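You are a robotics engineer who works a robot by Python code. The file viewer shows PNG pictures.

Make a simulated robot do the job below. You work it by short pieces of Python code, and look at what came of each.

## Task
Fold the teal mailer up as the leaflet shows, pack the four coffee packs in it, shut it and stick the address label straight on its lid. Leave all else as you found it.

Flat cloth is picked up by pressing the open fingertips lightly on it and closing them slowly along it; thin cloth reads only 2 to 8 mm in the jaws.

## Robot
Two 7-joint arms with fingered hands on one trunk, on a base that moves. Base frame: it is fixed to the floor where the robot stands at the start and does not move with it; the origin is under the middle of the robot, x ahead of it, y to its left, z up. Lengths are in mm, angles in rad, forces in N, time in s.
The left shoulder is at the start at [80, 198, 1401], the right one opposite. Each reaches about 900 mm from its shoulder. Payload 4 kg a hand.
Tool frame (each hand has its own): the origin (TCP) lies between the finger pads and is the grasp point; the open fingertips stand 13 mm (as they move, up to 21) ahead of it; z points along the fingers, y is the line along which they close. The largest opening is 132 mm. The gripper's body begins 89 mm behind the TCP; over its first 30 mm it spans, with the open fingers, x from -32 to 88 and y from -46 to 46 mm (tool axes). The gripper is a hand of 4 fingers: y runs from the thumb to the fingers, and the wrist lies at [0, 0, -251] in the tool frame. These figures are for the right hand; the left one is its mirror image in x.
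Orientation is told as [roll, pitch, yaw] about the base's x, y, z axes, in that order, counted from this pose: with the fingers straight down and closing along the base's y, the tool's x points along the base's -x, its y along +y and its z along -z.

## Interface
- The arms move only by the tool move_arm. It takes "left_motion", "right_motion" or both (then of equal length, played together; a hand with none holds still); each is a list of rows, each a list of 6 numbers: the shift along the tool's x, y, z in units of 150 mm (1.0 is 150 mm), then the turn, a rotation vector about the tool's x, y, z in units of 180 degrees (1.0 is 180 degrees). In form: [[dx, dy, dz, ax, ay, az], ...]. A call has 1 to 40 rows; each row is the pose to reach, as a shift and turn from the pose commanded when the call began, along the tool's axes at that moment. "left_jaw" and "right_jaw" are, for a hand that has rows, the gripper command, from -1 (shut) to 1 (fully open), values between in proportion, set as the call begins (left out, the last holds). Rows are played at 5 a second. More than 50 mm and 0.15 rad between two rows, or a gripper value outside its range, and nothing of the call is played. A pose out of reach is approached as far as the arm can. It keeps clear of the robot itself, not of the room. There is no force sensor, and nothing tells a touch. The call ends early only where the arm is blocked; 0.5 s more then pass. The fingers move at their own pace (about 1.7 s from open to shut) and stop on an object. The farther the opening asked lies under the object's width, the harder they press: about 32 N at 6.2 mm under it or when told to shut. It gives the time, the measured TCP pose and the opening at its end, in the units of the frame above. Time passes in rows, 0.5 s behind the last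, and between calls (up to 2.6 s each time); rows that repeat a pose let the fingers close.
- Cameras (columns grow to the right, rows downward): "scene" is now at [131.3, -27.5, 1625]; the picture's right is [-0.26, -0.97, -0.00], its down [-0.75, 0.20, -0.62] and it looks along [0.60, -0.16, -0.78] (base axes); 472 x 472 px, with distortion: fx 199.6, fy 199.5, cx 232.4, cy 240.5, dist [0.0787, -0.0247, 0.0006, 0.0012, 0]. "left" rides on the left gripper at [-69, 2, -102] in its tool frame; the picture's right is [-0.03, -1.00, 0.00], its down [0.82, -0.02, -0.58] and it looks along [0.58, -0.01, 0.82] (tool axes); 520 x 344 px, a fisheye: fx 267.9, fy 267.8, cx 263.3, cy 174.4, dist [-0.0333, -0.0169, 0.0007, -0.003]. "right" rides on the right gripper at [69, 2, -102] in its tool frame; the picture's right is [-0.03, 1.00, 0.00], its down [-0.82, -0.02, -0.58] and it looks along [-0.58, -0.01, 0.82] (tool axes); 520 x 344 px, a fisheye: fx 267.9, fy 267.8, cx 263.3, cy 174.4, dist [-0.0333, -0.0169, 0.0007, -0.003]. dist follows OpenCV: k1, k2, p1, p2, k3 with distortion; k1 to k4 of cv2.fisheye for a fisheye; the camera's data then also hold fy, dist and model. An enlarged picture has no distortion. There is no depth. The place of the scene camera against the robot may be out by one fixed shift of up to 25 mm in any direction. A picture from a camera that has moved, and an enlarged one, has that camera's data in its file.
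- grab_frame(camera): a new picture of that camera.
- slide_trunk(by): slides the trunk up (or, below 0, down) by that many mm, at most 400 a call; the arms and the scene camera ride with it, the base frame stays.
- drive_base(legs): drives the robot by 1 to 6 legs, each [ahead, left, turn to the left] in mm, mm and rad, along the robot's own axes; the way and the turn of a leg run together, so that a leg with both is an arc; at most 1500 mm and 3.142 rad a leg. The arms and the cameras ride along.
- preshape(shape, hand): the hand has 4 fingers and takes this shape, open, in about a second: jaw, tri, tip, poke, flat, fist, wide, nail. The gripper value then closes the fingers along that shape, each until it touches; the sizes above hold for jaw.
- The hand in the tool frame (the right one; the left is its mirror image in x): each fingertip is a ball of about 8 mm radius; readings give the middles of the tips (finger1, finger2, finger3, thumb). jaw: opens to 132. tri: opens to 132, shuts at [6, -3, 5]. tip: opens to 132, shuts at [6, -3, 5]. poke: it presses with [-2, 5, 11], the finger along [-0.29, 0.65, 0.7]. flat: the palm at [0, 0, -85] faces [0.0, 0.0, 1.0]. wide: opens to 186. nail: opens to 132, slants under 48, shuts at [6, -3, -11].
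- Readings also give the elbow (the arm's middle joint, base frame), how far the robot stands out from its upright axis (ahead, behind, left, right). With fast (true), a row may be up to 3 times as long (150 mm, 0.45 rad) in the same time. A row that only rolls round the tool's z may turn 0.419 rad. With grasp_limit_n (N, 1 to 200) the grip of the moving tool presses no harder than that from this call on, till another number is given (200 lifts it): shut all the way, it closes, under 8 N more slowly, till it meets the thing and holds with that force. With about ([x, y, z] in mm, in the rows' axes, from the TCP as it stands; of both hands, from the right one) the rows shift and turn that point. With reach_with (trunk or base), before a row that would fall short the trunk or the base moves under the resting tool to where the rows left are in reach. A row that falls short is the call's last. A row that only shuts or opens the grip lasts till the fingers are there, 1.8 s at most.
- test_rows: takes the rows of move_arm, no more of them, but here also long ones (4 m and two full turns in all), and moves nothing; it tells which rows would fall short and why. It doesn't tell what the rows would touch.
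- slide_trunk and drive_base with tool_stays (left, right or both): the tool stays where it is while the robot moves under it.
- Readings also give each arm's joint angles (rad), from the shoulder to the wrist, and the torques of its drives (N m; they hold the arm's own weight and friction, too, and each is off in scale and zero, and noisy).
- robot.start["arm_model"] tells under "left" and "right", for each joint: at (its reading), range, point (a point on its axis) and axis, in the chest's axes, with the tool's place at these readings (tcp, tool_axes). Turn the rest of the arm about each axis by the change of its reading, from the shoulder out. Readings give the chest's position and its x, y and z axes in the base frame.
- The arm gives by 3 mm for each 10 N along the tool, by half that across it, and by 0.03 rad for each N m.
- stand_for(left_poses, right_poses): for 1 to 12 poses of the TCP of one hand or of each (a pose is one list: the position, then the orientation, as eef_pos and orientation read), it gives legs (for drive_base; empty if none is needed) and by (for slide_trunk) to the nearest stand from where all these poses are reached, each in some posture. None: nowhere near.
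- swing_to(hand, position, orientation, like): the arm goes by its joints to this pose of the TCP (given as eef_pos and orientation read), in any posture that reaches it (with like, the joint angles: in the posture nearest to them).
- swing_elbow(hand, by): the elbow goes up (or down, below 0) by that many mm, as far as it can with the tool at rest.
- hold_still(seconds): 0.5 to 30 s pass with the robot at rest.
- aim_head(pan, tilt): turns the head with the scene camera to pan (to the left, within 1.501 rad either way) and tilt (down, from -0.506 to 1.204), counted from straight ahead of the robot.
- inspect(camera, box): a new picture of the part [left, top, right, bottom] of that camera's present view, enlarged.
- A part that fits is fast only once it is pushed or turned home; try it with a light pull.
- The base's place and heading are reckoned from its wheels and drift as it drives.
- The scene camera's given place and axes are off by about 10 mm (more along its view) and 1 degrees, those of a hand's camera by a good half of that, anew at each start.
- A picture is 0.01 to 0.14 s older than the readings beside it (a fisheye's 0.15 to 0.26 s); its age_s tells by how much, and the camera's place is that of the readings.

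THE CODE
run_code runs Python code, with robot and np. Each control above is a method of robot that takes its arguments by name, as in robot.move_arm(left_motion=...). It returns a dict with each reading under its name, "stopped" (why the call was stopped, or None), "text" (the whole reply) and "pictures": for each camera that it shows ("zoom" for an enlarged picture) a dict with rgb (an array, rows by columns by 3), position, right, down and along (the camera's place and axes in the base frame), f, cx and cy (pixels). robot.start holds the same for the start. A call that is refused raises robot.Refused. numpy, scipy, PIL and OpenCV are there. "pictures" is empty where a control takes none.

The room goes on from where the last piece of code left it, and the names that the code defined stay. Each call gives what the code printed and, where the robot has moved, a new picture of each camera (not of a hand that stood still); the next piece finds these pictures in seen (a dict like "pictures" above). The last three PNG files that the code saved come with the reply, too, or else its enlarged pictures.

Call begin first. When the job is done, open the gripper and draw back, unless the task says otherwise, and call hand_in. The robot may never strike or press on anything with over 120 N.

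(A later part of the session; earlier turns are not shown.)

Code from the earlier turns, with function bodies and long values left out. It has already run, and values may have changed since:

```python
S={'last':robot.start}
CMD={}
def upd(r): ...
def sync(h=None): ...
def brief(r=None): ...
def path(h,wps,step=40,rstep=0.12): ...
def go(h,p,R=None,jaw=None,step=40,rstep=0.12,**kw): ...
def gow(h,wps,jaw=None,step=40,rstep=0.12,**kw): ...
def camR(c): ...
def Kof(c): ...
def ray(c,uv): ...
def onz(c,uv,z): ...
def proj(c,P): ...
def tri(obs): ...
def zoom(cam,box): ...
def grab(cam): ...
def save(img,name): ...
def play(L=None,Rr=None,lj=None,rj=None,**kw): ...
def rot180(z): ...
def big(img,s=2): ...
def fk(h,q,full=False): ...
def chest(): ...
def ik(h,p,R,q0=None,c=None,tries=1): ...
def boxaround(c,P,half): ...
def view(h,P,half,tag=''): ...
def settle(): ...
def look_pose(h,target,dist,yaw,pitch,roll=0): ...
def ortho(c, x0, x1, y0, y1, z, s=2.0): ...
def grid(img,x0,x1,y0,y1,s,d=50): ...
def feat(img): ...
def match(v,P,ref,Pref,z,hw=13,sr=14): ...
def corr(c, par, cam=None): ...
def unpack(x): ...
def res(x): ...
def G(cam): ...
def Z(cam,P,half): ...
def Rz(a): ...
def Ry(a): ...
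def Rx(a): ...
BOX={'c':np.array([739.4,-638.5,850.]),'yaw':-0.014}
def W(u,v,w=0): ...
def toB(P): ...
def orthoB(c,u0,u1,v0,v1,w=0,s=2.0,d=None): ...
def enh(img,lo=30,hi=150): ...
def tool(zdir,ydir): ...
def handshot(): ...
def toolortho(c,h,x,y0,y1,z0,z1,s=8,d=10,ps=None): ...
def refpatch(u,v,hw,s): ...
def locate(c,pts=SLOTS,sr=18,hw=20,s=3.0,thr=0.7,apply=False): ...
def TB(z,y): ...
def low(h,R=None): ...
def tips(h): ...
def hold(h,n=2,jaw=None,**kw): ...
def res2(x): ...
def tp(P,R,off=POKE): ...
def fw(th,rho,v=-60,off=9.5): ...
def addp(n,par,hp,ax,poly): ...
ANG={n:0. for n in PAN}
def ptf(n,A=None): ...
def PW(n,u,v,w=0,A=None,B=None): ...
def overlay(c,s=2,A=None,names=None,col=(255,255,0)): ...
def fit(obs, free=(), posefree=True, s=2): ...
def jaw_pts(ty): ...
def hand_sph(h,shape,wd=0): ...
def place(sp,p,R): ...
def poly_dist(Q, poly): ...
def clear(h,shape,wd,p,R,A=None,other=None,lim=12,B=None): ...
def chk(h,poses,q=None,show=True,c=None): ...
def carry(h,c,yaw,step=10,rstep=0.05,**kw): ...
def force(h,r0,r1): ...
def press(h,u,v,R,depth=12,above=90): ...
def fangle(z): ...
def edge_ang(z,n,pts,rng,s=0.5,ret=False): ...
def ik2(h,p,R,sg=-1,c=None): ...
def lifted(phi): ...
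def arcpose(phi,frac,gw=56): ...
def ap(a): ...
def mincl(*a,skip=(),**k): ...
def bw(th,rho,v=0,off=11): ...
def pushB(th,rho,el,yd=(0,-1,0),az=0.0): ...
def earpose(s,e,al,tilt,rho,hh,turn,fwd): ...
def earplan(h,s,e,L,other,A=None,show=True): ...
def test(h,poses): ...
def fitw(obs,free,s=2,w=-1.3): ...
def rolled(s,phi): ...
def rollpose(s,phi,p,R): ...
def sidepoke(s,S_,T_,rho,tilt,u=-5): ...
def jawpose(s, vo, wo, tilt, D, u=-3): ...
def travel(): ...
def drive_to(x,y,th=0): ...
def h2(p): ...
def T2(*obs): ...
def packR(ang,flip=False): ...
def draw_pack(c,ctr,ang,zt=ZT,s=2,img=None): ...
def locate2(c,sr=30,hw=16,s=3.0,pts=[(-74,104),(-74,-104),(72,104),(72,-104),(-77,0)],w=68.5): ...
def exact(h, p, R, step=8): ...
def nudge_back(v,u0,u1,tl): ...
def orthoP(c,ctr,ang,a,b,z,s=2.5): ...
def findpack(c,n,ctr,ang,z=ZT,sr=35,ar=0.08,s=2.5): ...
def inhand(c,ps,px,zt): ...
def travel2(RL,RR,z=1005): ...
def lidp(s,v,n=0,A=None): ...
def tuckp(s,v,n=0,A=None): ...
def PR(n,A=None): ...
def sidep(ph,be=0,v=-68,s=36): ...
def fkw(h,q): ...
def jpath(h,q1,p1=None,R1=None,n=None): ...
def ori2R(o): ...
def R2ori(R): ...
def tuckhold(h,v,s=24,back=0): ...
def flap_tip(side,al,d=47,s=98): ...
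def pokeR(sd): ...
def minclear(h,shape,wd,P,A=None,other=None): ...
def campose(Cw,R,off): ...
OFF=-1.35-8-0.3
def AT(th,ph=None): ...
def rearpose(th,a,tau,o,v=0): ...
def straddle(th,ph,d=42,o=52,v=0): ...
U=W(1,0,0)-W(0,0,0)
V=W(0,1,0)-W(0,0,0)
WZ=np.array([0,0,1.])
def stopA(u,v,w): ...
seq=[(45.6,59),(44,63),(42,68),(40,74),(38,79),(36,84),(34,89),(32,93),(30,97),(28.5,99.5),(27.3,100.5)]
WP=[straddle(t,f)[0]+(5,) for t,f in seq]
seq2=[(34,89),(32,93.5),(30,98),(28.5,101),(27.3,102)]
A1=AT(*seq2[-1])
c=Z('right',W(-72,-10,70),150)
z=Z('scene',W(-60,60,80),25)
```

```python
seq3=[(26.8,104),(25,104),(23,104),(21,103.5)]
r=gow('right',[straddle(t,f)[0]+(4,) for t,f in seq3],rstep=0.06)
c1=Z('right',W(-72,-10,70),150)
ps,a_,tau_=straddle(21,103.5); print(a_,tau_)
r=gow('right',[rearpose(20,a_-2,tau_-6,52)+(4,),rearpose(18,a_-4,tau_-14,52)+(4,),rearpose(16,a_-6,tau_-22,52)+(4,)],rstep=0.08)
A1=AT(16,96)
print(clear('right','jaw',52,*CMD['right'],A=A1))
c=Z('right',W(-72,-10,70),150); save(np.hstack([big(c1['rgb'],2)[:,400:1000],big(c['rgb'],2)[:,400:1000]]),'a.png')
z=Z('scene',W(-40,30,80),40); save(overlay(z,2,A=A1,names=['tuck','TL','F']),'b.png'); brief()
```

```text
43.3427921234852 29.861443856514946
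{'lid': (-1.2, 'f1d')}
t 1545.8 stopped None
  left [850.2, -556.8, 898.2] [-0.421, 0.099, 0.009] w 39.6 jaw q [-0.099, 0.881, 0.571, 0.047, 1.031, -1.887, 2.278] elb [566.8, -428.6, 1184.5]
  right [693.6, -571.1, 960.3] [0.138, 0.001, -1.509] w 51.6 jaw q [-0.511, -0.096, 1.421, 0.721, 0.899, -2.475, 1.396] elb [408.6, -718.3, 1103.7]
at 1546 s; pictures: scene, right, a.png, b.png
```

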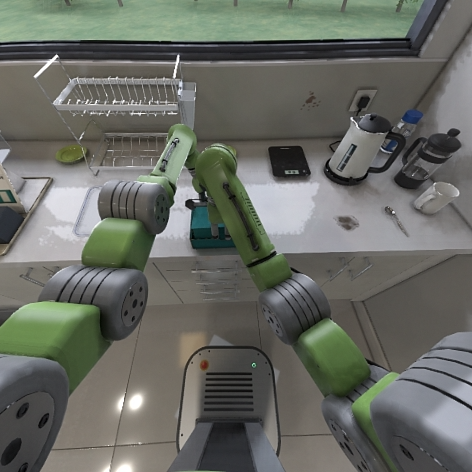

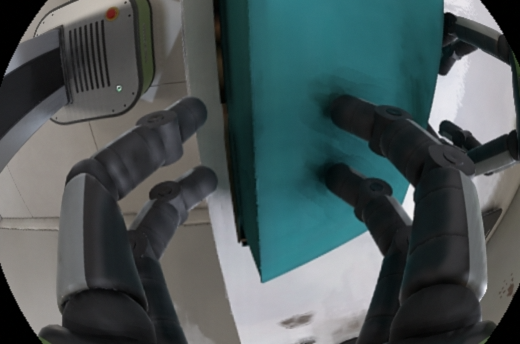

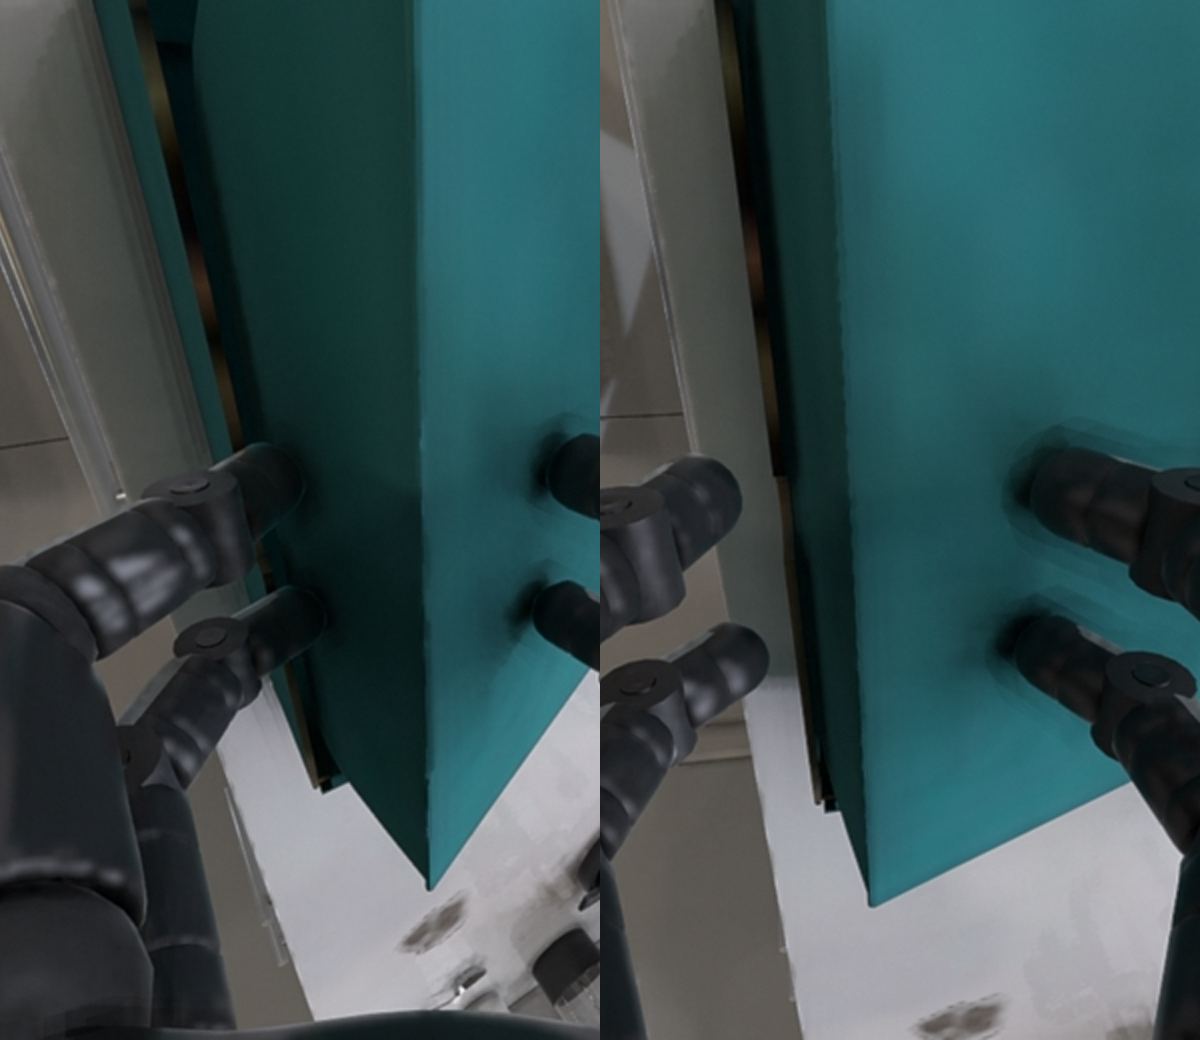

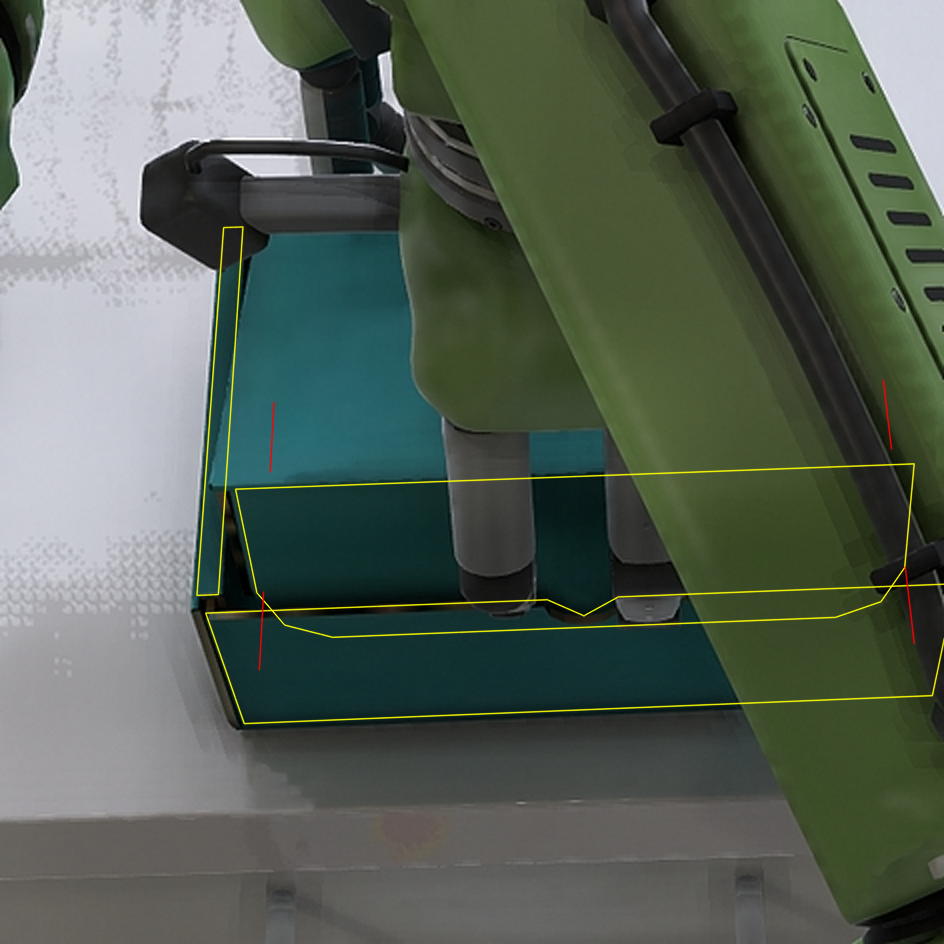

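```python
r0=S['last']
for t in (11,6,2):
    r=go('right',*rearpose(t,36,3,52),step=4,rstep=0.05)
    print(t,force('right',r0,S['last']),toB(tips('right'))[:2].mean(0),toB(lidp(139-36,0,OFF,AT(t))))
    if r['bad']: break
A1=AT(2,89)
c=Z('right',W(-60,-10,70),170); save(big(c['rgb'],2),'a.png')
z=Z('scene',W(-20,30,70),40); save(overlay(z,2,A=A1,names=['lid','TL','F']),'b.png'); brief()
```

```text
11 [2.67 0.39 0.4 ] [-28.25  -0.11  99.99] [-25.86  -0.    98.08]
6 [ 2.99 -0.53  1.25] [-28.81  -0.58  90.76] [-28.02   0.    89.32]
2 [ 3.77 -0.7   0.17] [-30.04  -1.15  84.73] [-29.19  -0.    82.2 ]
t 1548.5 stopped None
  left [849.9, -556.7, 898.5] [-0.421, 0.099, 0.009] w 39.6 jaw q [-0.099, 0.883, 0.569, 0.047, 1.031, -1.887, 2.278] elb [566.8, -428.6, 1184.5]
  right [686.6, -573.8, 941.0] [0.051, -0.005, -1.508] w 52.1 jaw q [-0.496, -0.059, 1.407, 0.623, 0.949, -2.489, 1.408] elb [410.0, -715.5, 1106.5]
at 1549 s; pictures: scene, right, a.png, b.png
```

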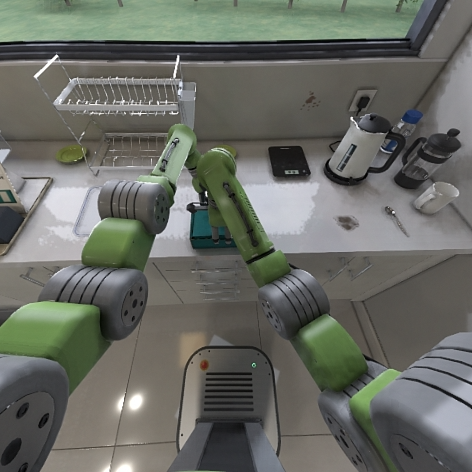

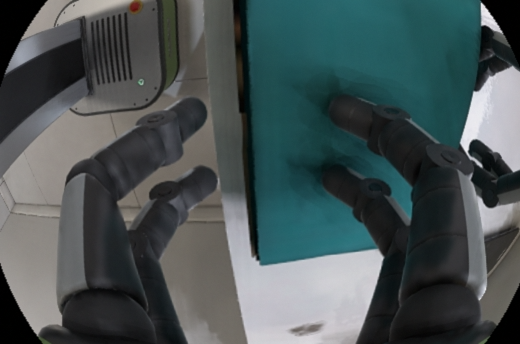

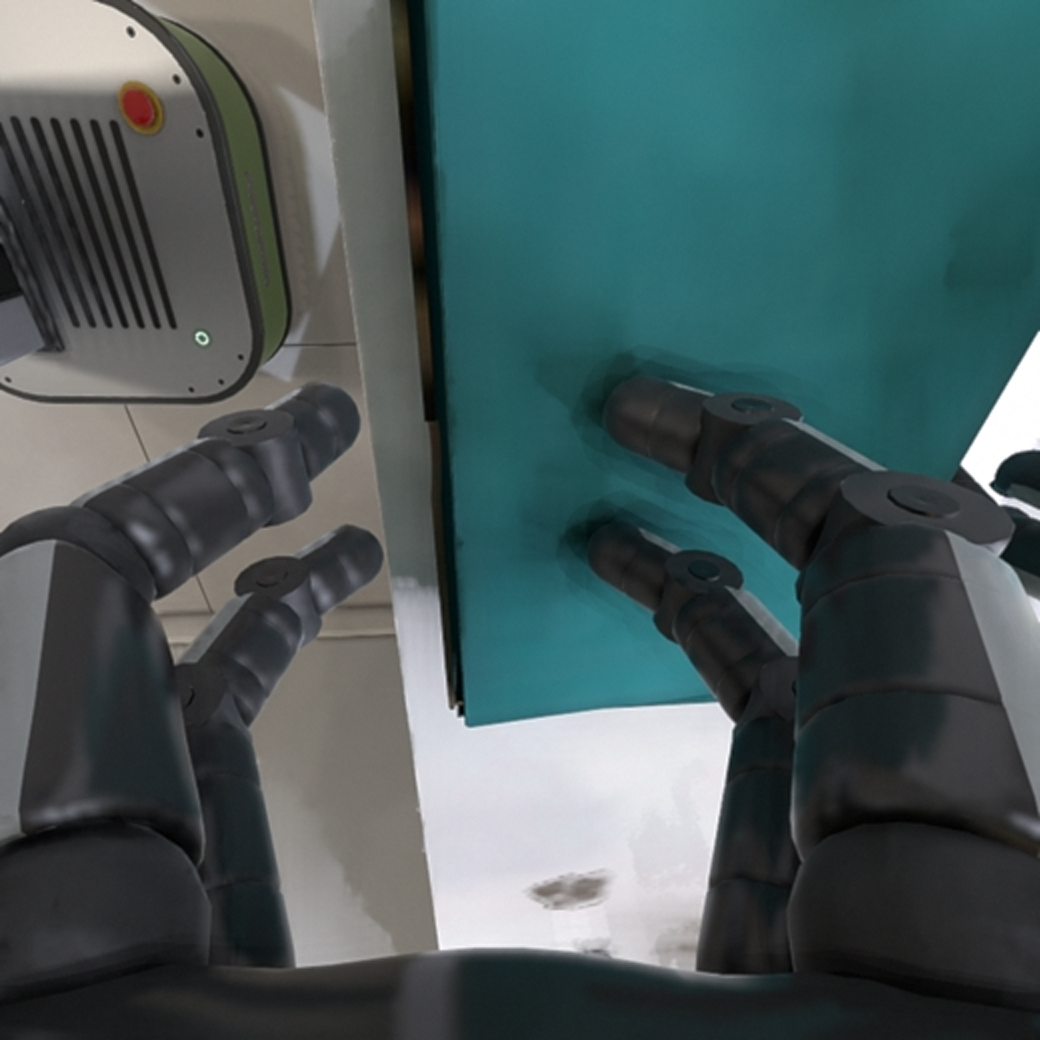

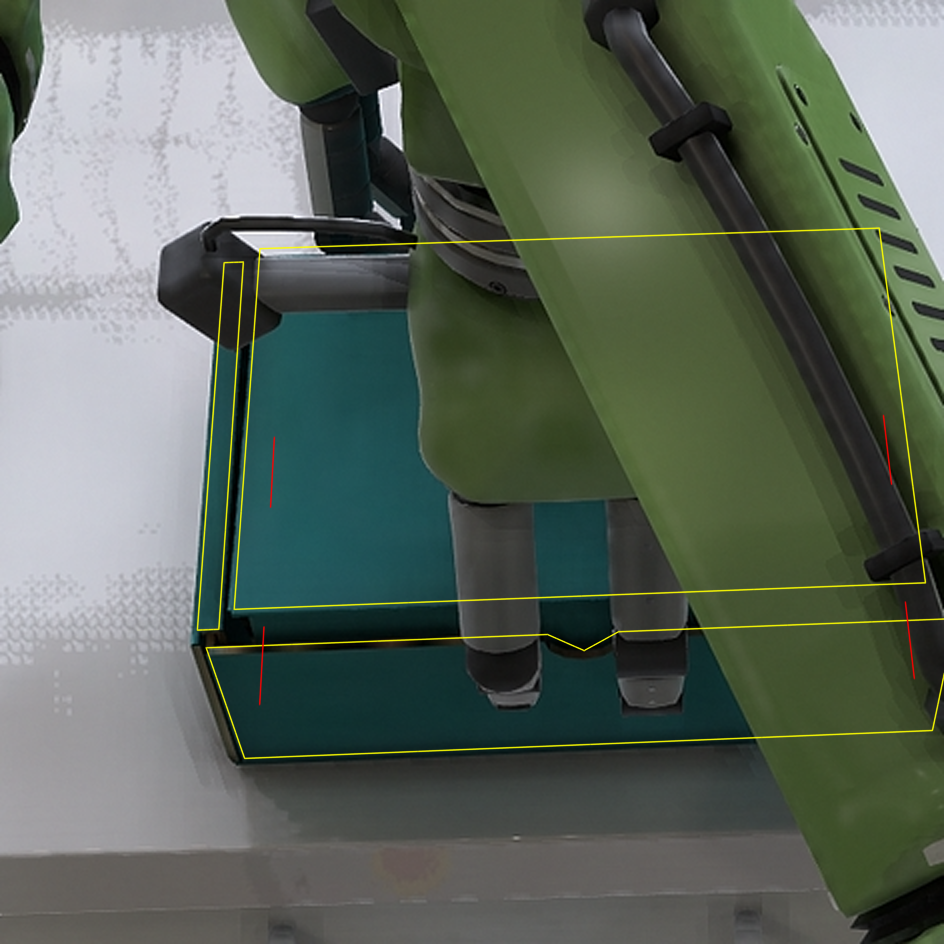

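```python
for t in (0,-1.5):
    r=go('right',*rearpose(t,36,3,52),step=2,rstep=0.05)
    print(t,force('right',r0,S['last']),toB(tips('right'))[:2].mean(0),toB(lidp(139-36,0,OFF,AT(t))))
upd(robot.hold_still(seconds=14))
z1=Z('scene',W(-50,80,70),22)
p,R=CMD['right']; gow('right',[(p+WZ*15,R,3),(p+WZ*50-V*30,R,15),(p+WZ*60-V*250,R,30)])
p,R=CMD['left']; gow('left',[(p+U*12,R,4),(p+U*20+WZ*50+V*40,R,15),(p+U*10+WZ*80+V*220,R,30)])
upd(robot.hold_still(seconds=5))
z2=Z('scene',W(-50,80,70),22); save(np.hstack([big(z1['rgb'],1.3),big(z2['rgb'],1.3)]),'a.png')
z=Z('scene',W(0,0,60),42); save(big(z['rgb'],2),'b.png')
```

```text
0 [3.35 0.84 0.41] [-30.03  -1.61  78.99] [-29.59  -0.    78.61]
-1.5 [2.84 0.77 0.2 ] [-31.46   0.15  76.66] [-29.81  -0.    75.91]
at 1577 s; pictures: scene, right, left, a.png, b.png
```

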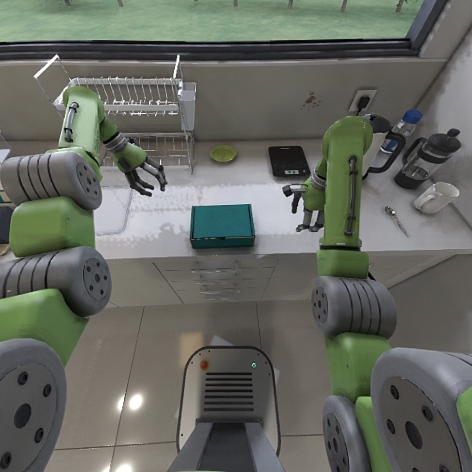

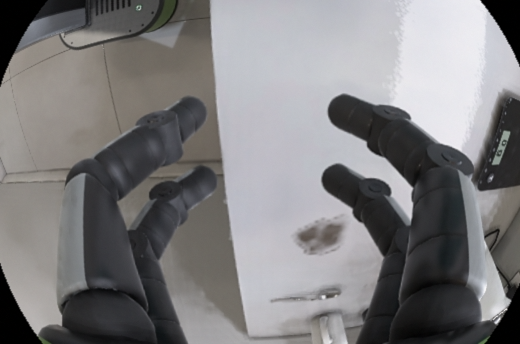

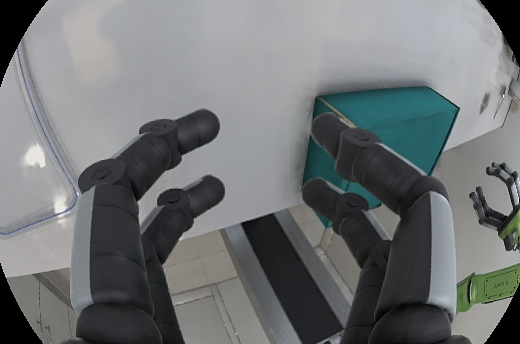

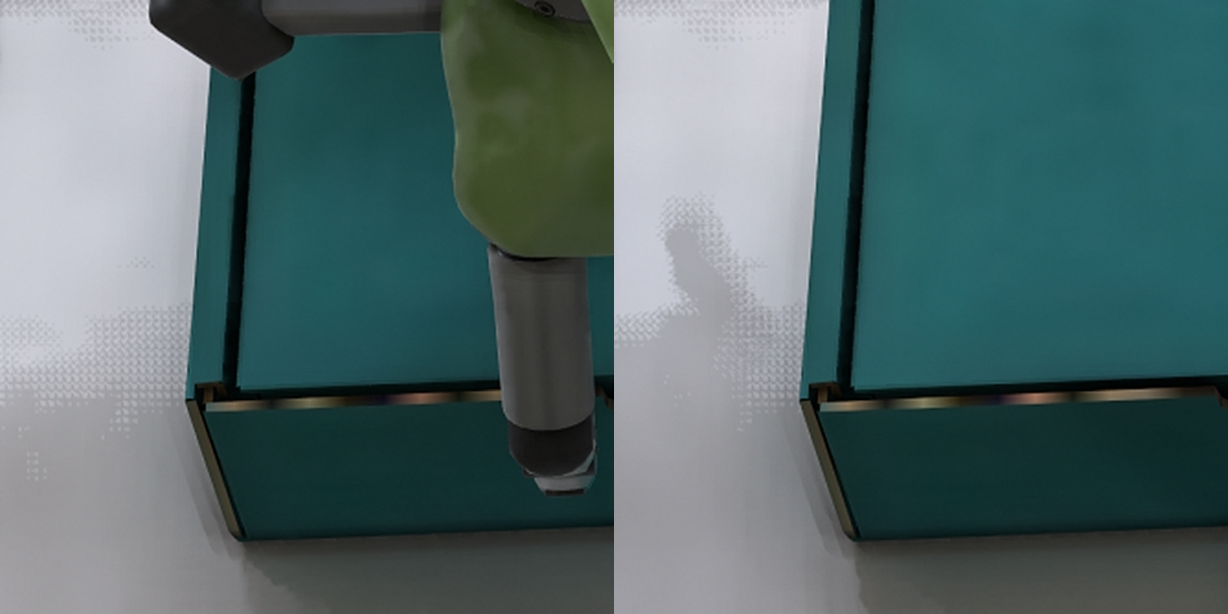

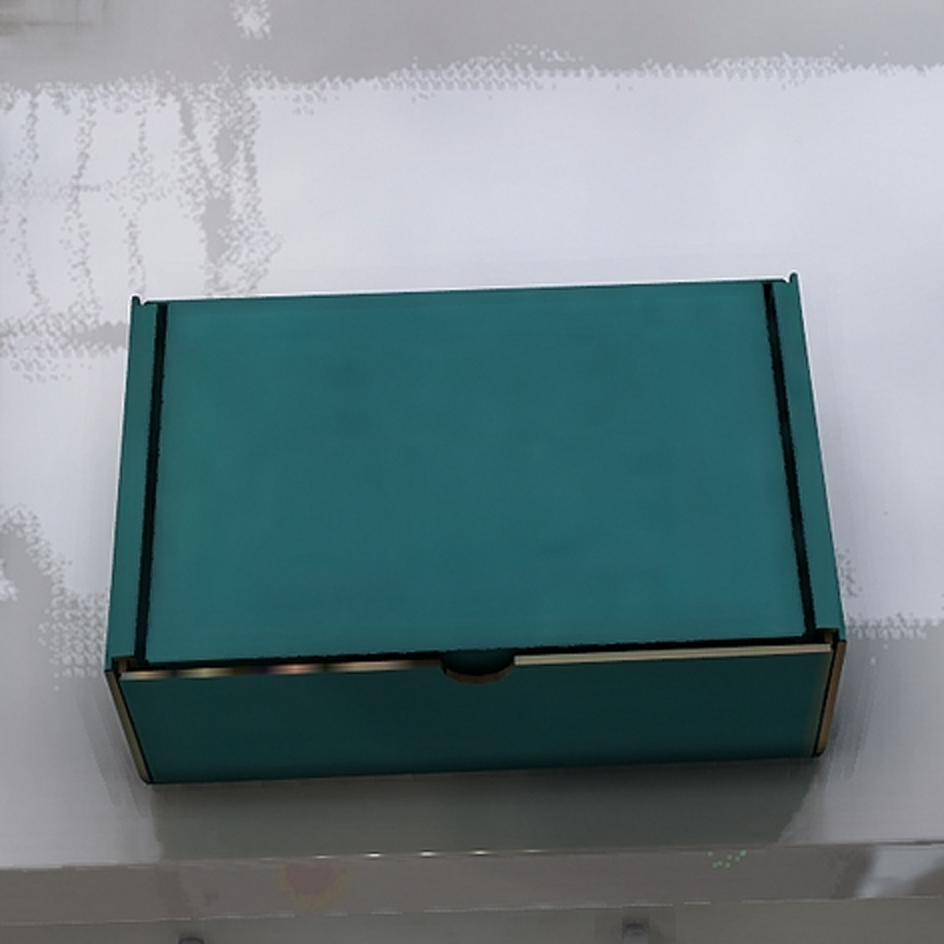

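```python
ANG.update(B=90,lid=90.5,tuck=88,dL=90,dR=90)
zc=Z('scene',W(0,0,60),42)
px=np.array([(134,297),(793,273),(106,668),(846,638)],float)
Pc=onz(zc,(px+0.5)/2-0.5,853.2+69.5); print(toB(Pc))
save(orthoB(zc,-100,100,-130,130,69.5,3.5,d=20),'a.png')
st=robot.start['pictures']['scene']; save(big(st['rgb'],2),'b.png')
```

```text
[[  71.39  108.88   69.5 ]
 [  72.31 -108.54   69.5 ]
 [ -73.37  109.13   69.5 ]
 [ -72.94 -109.83   69.5 ]]
at 1577 s; pictures: a.png, b.png
```

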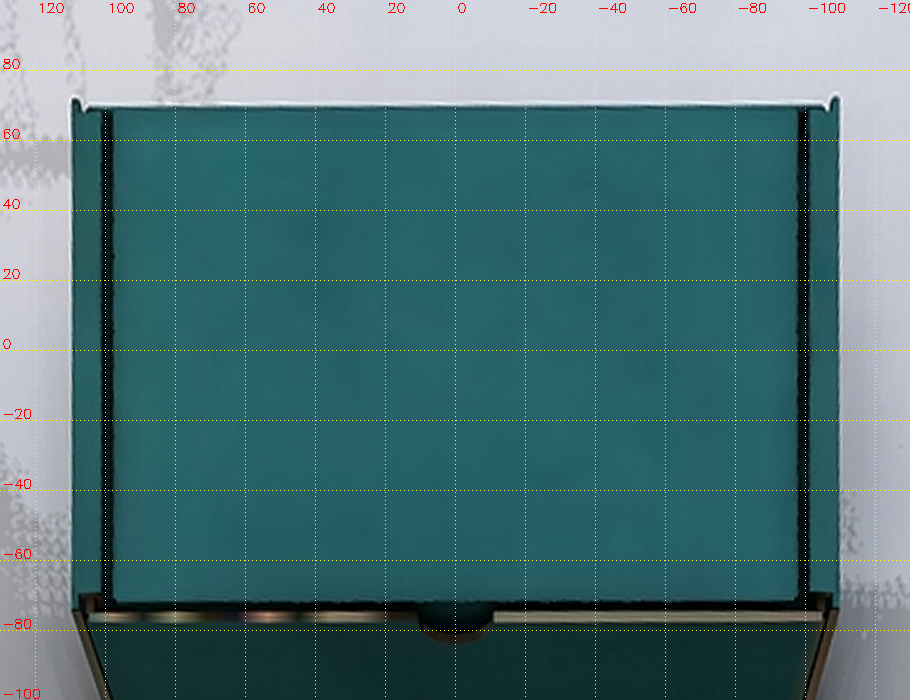

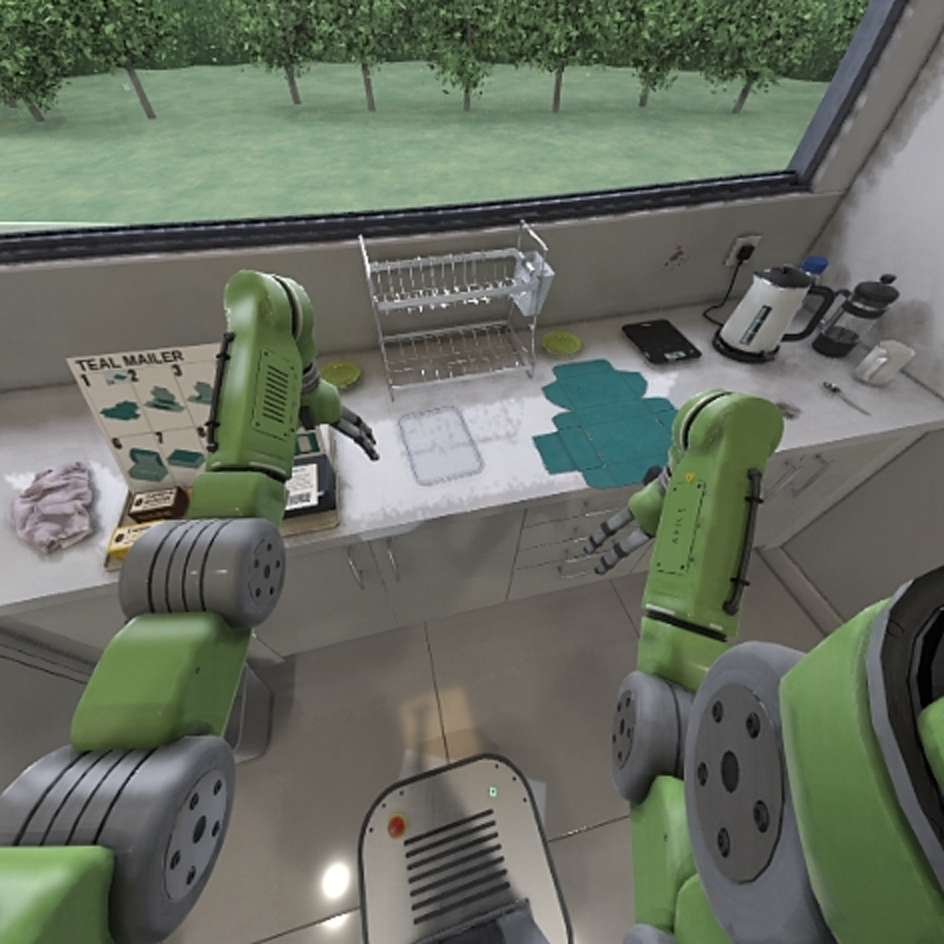

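```python
REF3=(zc,dict(BOX))
RL=tool([0,0,-1],[1,0,0]); RR=tool([0,0,-1],[1,0,0])
x,y,_=S['last']['robot x, y, heading']
PL=path('left',[([x+500,y+270,1010],RL)]); PRr=path('right',[([x+500,y-270,1010],RR)])
print(minclear('left','jaw',40,PL),minclear('right','jaw',52,PRr))
if test('left',PL) and test('right',PRr):
    r=play(L=PL,Rr=PRr); brief()
    if not r['bad']:
        drive_to(60,-600); drive_to(60,120)
        z=Z('scene',np.array([740,200,930.]),50); save(big(z['rgb'],2),'a.png')
```

```text
(99, None) (99, None)
left hand would fall short: row 13, 14, 15 (row 13: joint 3, 6 at its end (1 is at the shoulder); short by 5.0 mm and 0.052 rad; the last pose is in reach with the trunk moved by 50.0 mm; with reach_with the robot looks for a place from which the rows are in reach)
at 1577 s; pictures: scene
```

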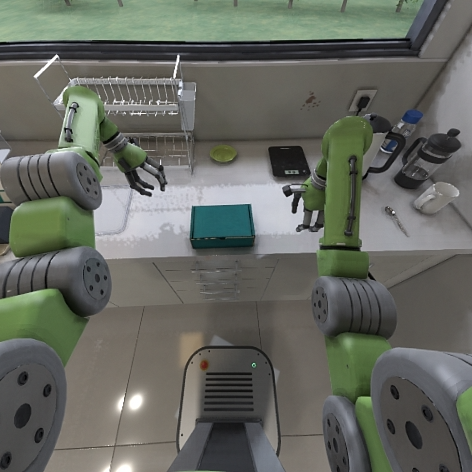

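```python
RL=tool([0.35,0,-1],[1,0,0]); RR=RL
PL=path('left',[([x+540,y+270,1000],RL)]); PRr=path('right',[([x+540,y-270,1000],RR)])
print(minclear('left','jaw',40,PL),minclear('right','jaw',52,PRr))
if test('left',PL) and test('right',PRr):
    r=play(L=PL,Rr=PRr); brief()
    if not r['bad']:
        drive_to(30,-600); drive_to(30,120)
        z=Z('scene',np.array([740,200,930.]),50); save(big(z['rgb'],2),'a.png')
```

```text
(99, None) (99, None)
every row is in reach
every row is in reach
dev right [-0.3  0.2  3.3] [-0.    0.01 -0.  ]
t 1580.9 stopped None
  left [730.9, -326.7, 999.8] [0.339, 0.006, -1.573] w 39.6 jaw q [0.182, -0.286, 1.438, 1.075, 0.99, -2.423, 0.764] elb [382.9, -375.7, 1080.5]
  right [731.9, -867.2, 1003.3] [0.329, -0.002, -1.573] w 51.9 jaw q [0.195, -0.278, 1.435, 1.077, 1.014, -2.459, 0.796] elb [391.3, -816.8, 1080.4]
[28.0, -602.8, 0.001]
[28.9, 107.9, 0.011]
at 1589 s; pictures: scene, right, left, a.png
```

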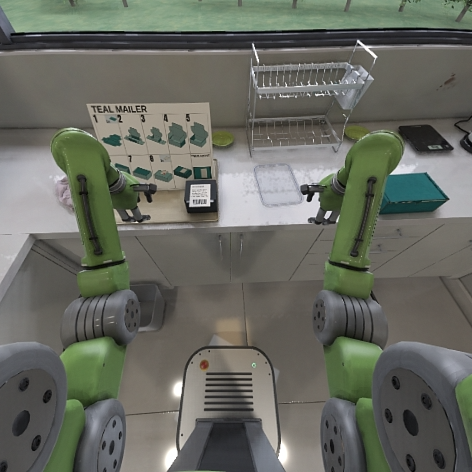

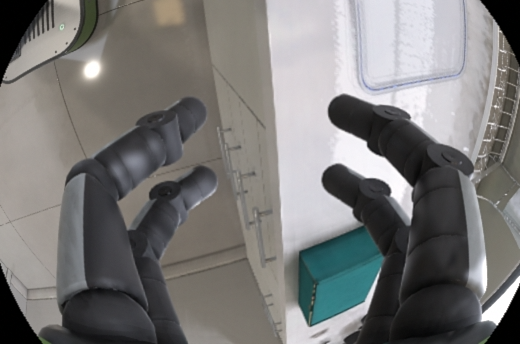

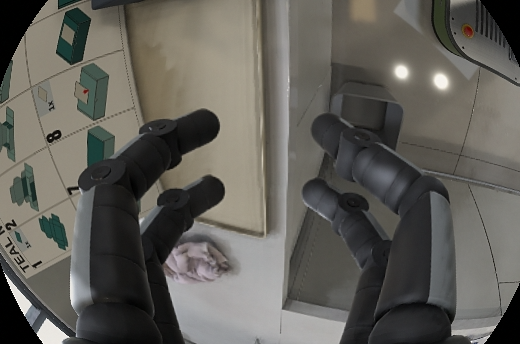

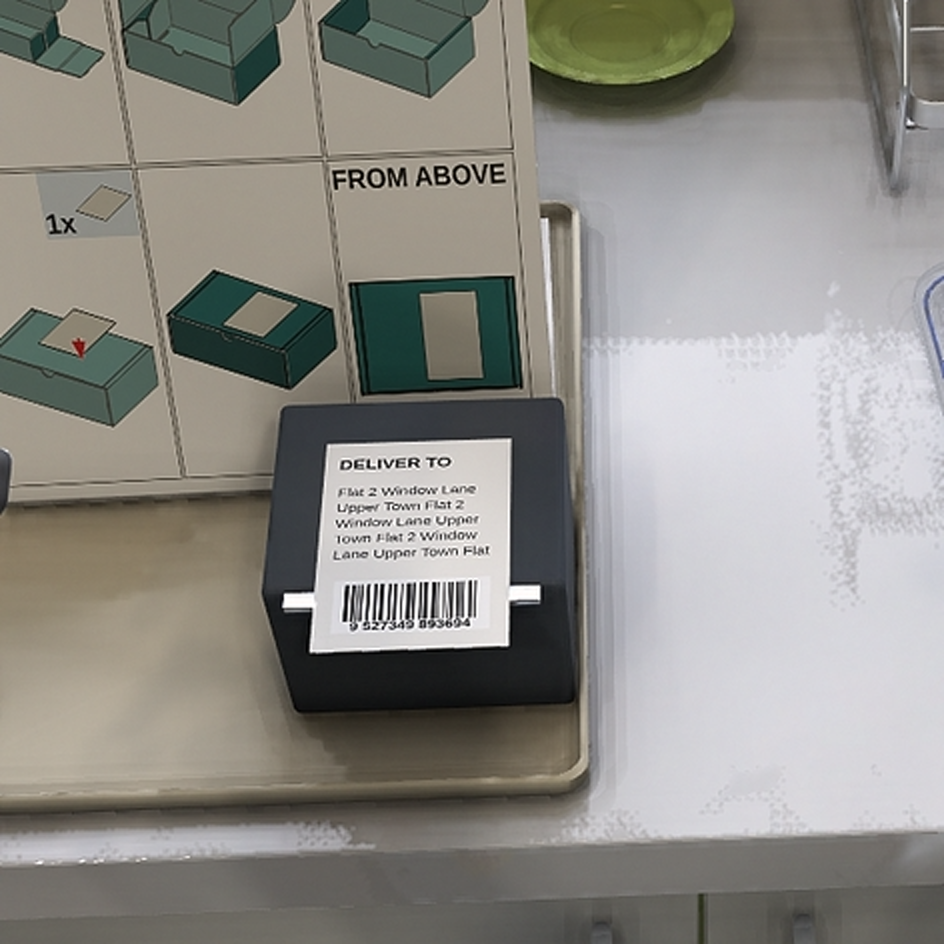

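```python
zS=z; pxS=(np.array([(327,444),(511,438),(309,652),(509,646)],float)+0.5)/2-0.5
LC=onz(zS,pxS,930); print(LC, np.linalg.norm(LC[0]-LC[1]),np.linalg.norm(LC[2]-LC[3]),np.linalg.norm(LC[0]-LC[2]))
d=(LC[0]+LC[1]-LC[2]-LC[3]); lyaw=np.arctan2(d[1],d[0]); print(lyaw, chest()[0])
near=(LC[2]+LC[3])/2
def labR(tilt=0,yaw=None):
    t=np.radians(tilt); return Rz(lyaw if yaw is None else yaw)@tool([np.cos(t),0,-np.sin(t)],[np.sin(t),0,np.cos(t)])
for cz in (1300,1220,1150):
    cc=chest()[0].copy(); cc[2]=cz
    for dx in(-80,8):
        q,e=ik2('left',near+[dx,0,0],labR(),c=cc); print(cz,dx,q,e,fk('left',q,True)[2][3])
```

```text
[[756.48 261.54 930.  ]
 [761.35 185.51 930.  ]
 [642.54 254.99 930.  ]
 [646.76 178.65 930.  ]] 76.19243637622802 76.45815284042627 114.12133928486426
0.05864043795583762 [  32.1  105.7 1276.8]
1300 -80 [-0.47 -0.47  0.29  1.72 -1.49 -0.6   1.81] 0.0 [  12.64  231.19 -321.21]
1300 8 [-0.34 -0.29  0.42  1.41 -1.54 -0.46  1.78] 0.0 [  85.29  195.52 -322.91]
1220 -80 [-0.47 -0.58  0.46  1.88 -1.09 -0.64  1.37] 0.0 [   9.84  232.63 -311.66]
1220 8 [-0.34 -0.28  0.37  1.7  -0.93 -0.53  1.15] 0.0 [  83.81  196.04 -325.07]
1150 -80 [-0.47 -0.49  0.38  2.12 -0.72 -0.78  1.01] 0.0 [  23.91  225.51 -319.35]
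1150 8 [-0.34 -0.41  0.7   1.67 -0.66 -0.64  0.91] 0.0 [  93.04  192.73 -304.42]
at 1589 s; pictures: none, as the robot has not moved
```

```python
drive_to(-110,108)
zS=Z('scene',near+[55,0,0],40); save(big(zS['rgb'],2),'a.png')
pre=(near+labR()@np.array([0,0,-75.])+[0,0,25],labR(8))
q1,e=ik2('left',*pre); print(q1,e,fk('left',q1,True)[2][3]); print(ik2('left',near+[8,0,0],labR()))
JL=jpath('left',q1,*pre); print([p for p,R in JL]); PL=path('left',JL)
sp,lab=hand_sph('left','jaw',40)
print(max(place(sp,p,R)[:,0].max() for p,R in PL), min(place(sp,p,R)[:,2].min() for p,R in PL)); print(test('left',PL))
```

```text
[-108.4, 108.6, 0.0]
[-0.3  -0.19  0.53  1.42 -0.69 -0.57  0.97] 0.0 [ 134.84  180.61 -310.4 ]
(array([-0.24,  0.2 ,  0.24,  1.09, -1.6 , -0.34,  1.78]), 0.0)
[array([452.01, 364.29, 982.75]), array([469.34, 357.87, 966.61]), array([486.66, 353.  , 952.83]), array([503.56, 348.85, 941.96]), array([519.68, 344.39, 934.42]), array([534.63, 338.45, 930.43]), array([548.01, 329.77, 929.91]), array([559.31, 317.16, 932.47]), array([567.92, 299.61, 937.39]), array([573.11, 276.42, 943.64]), array([574.03, 247.28, 949.97]), array([569.78, 212.42, 955.  ])]
590.6665295656285 901.8456799291857
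every row is in reach
True
at 1593 s; pictures: scene, right, left, a.png
```

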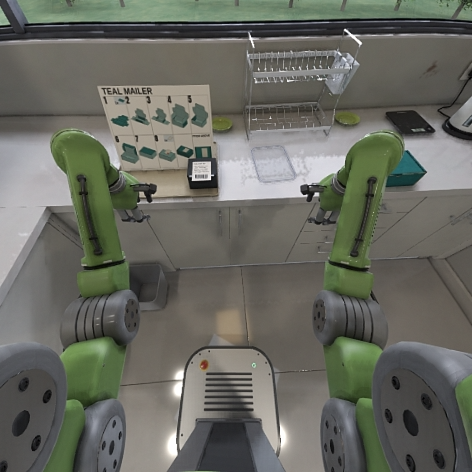

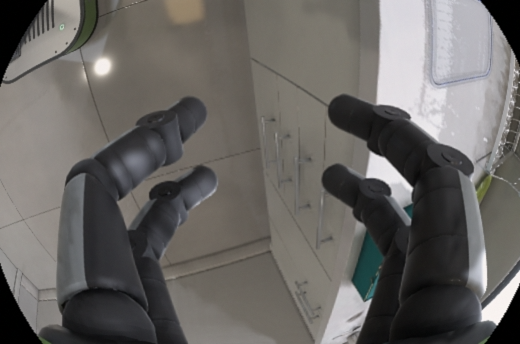

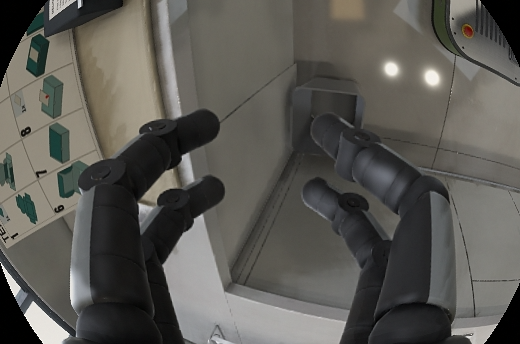

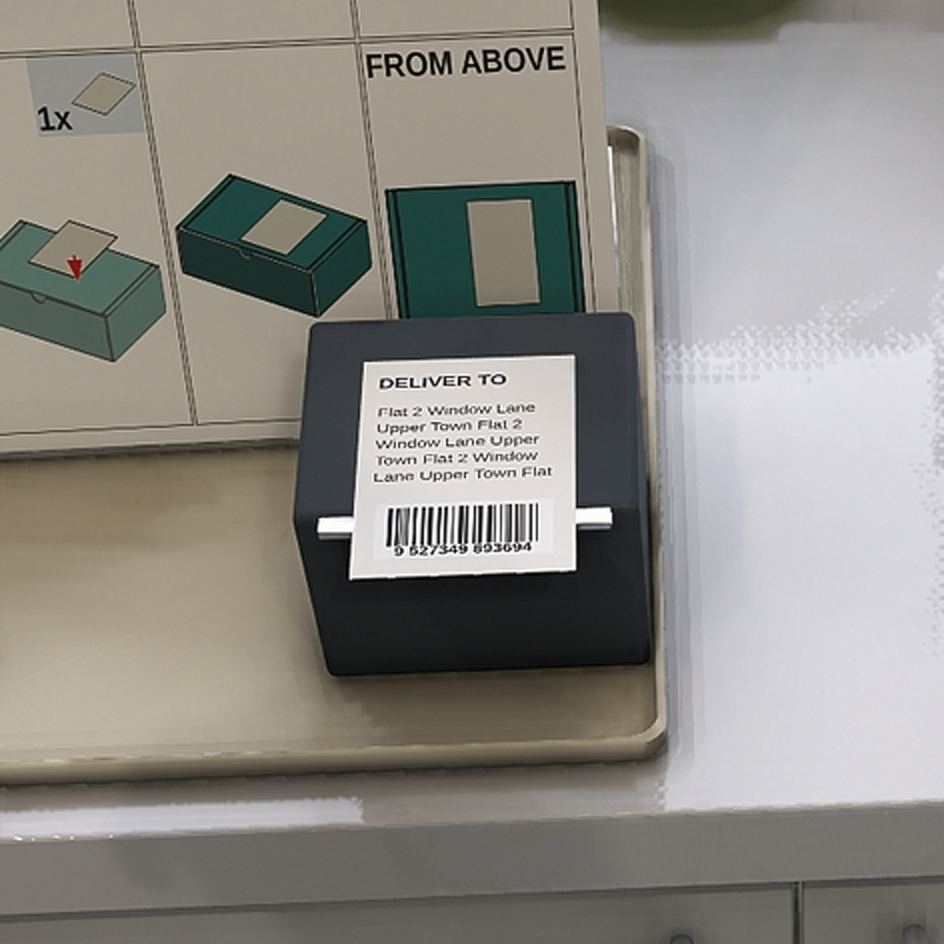

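```python
pxS=(np.array([(362,361),(575,355),(350,579),(576,571)],float)+0.5)/2-0.5
LC=onz(zS,pxS,930); print(LC)
r=play(L=PL,lj=36/66-1)
r=upd(robot.slide_trunk(by=-120,tool_stays='left')); sync(); print(r['stopped']); settle(); brief(); print(chest()[0])
c=G('left'); save(big(c['rgb'],2),'a.png')
zl_=Z('left',LC.mean(0),90); save(big(zl_['rgb'],2),'b.png')
zS2=Z('scene',LC.mean(0),40); save(big(zS2['rgb'],2),'c.png')
```

```text
[[757.89 262.41 930.  ]
 [762.05 185.51 930.  ]
 [643.23 254.55 930.  ]
 [647.78 178.76 930.  ]]
None
t 1601.1 stopped None
  left [571.9, 213.5, 954.7] [1.43, 0.005, -1.515] w 34.5 jaw q [-0.291, -0.218, 0.735, 1.552, -0.321, -0.84, 0.689] elb [46.9, 280.4, 874.8]
  right [432.2, -168.3, 882.2] [0.332, -0.002, -1.581] w 51.9 jaw q [0.195, -0.272, 1.36, 1.143, 1.004, -2.445, 0.787] elb [90.3, -118.9, 962.4]
[-105.2  104.8 1169.1]
at 1601 s; pictures: scene, right, left, a.png, b.png, c.png
```

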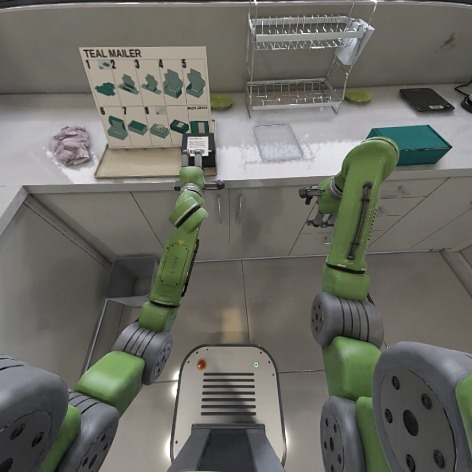

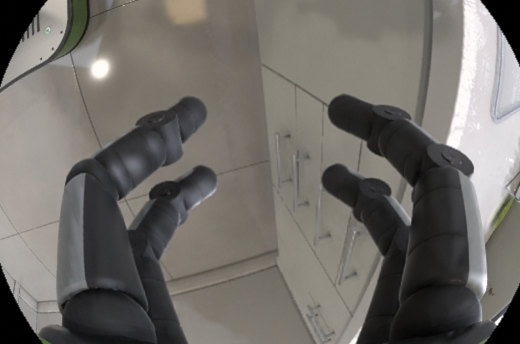

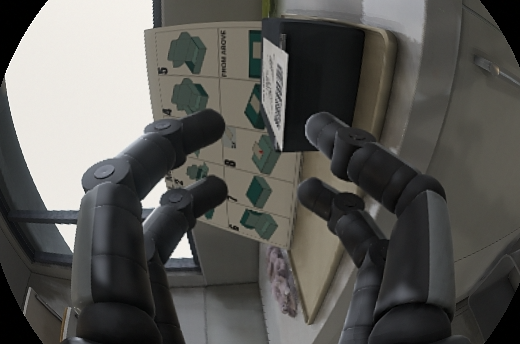

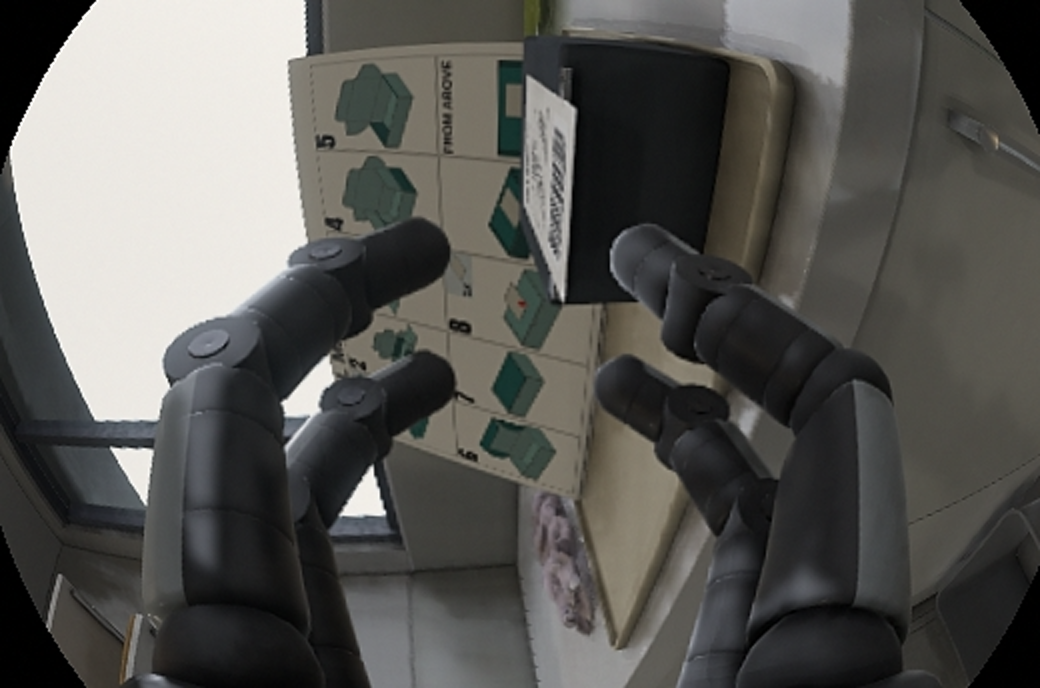

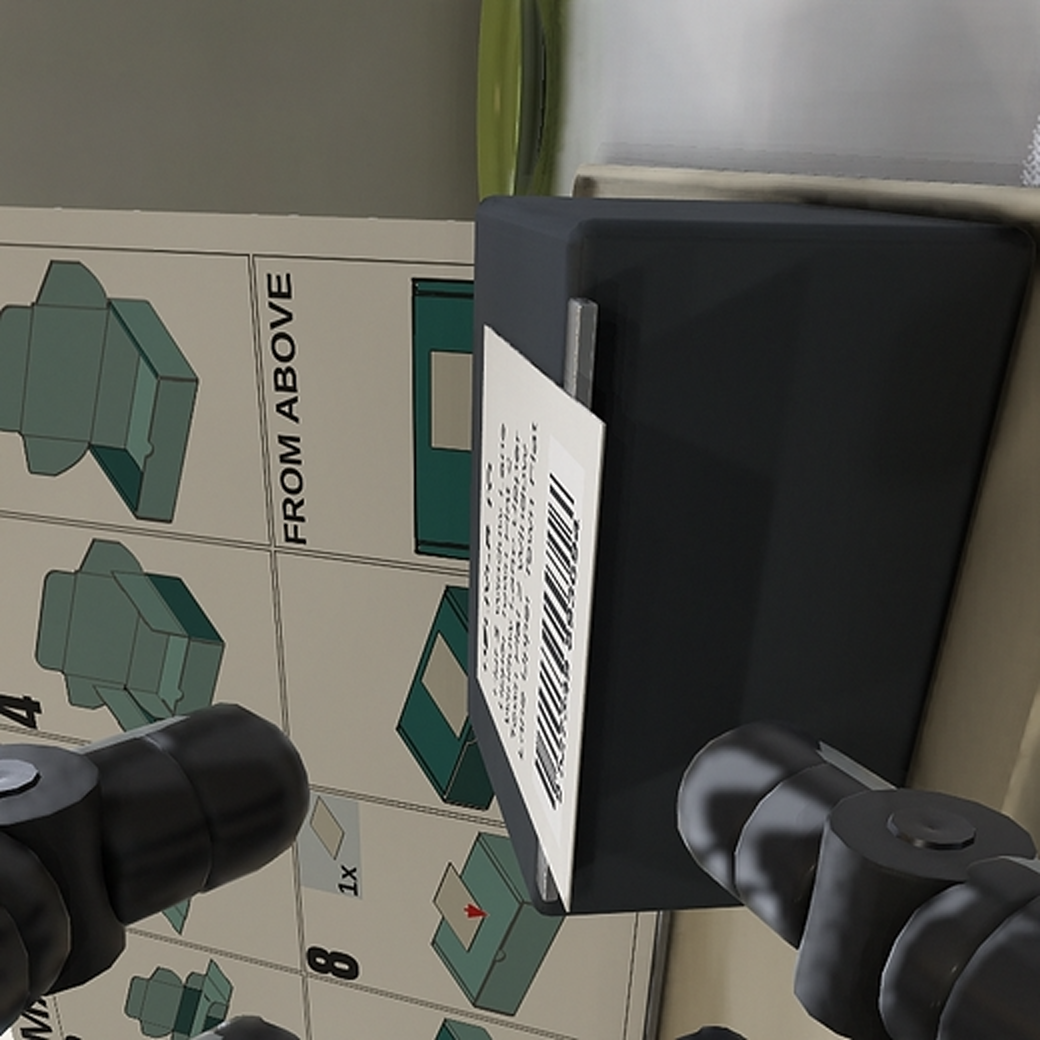

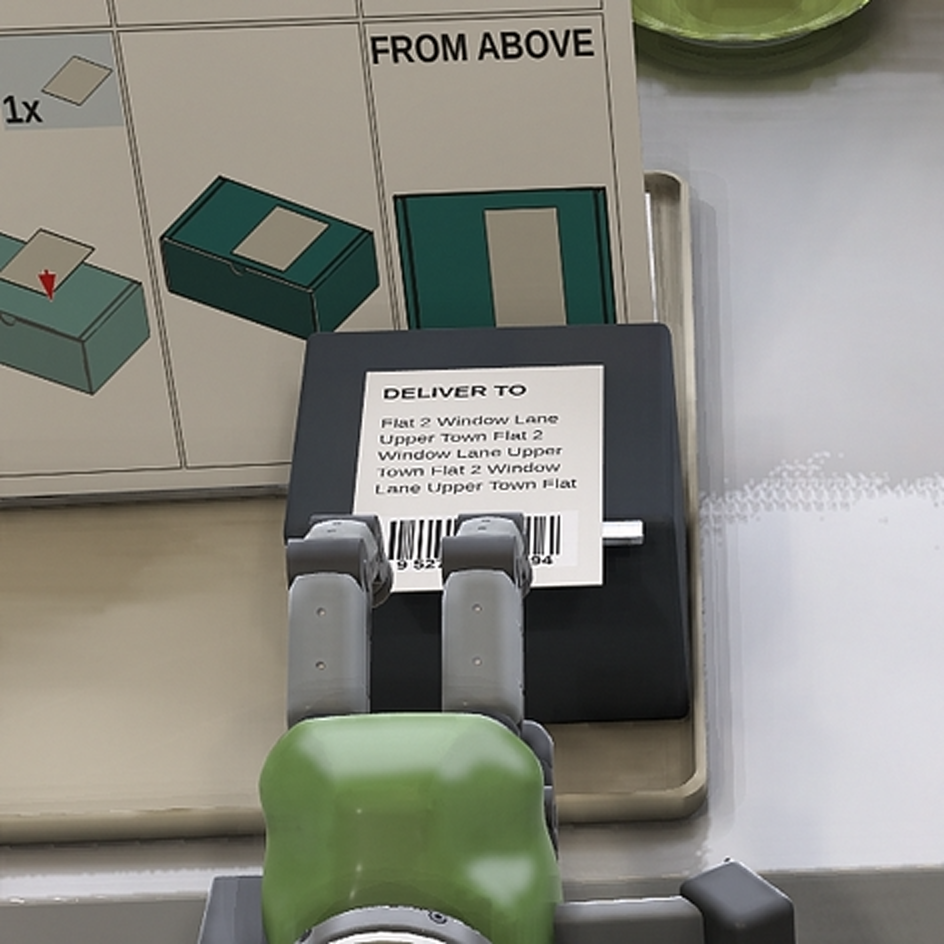

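```python
hp=lambda *a:(np.array(a,float)+0.5)/2-0.5
pl=[(479,680),(484,325),(570,912),(606,425)]
LC=[]
for i in range(4):
    X,e=tri([(zS,pxS[i]),(zl_,hp(*pl[i]))]); LC.append(X); print(X,e)
LC=np.array(LC)
print(tri([(zS,hp(611,517)),(zl_,hp(583,302))]), tri([(zS2,hp(642,532)),(zl_,hp(583,302))]))
print(tri([(zS2,hp(602,584)),(zl_,hp(*pl[3]))]),tri([(zS2,hp(603,365)),(zl_,hp(*pl[1]))]))
print(np.linalg.norm(LC[0]-LC[1]),np.linalg.norm(LC[2]-LC[3]),np.linalg.norm(LC[0]-LC[2]),np.linalg.norm(LC[1]-LC[3]))
d=(LC[0]+LC[1]-LC[2]-LC[3]); lyaw=np.arctan2(d[1],d[0]); near=(LC[2]+LC[3])/2; print(lyaw,near)
```

```text
[760.43 263.17 927.98] [0.2, 0.2]
[763.96 185.36 928.66] [0.4, 0.4]
[644.95 255.45 927.93] [0.6, 0.6]
[651.   178.88 927.3 ] [0.3, 0.3]
(array([680.38, 168.44, 925.5 ]), [0.4, 0.4]) (array([681.47, 168.77, 925.24]), [0.6, 0.6])
(array([653.7 , 179.48, 926.63]), [0.3, 0.3]) (array([765.38, 185.75, 928.43]), [0.5, 0.5])
77.89713745706186 76.81548625245998 115.74444541705971 113.15622353484771
0.0620724019973848 [647.97 217.16 927.61]
at 1601 s; pictures: none, as the robot has not moved
```

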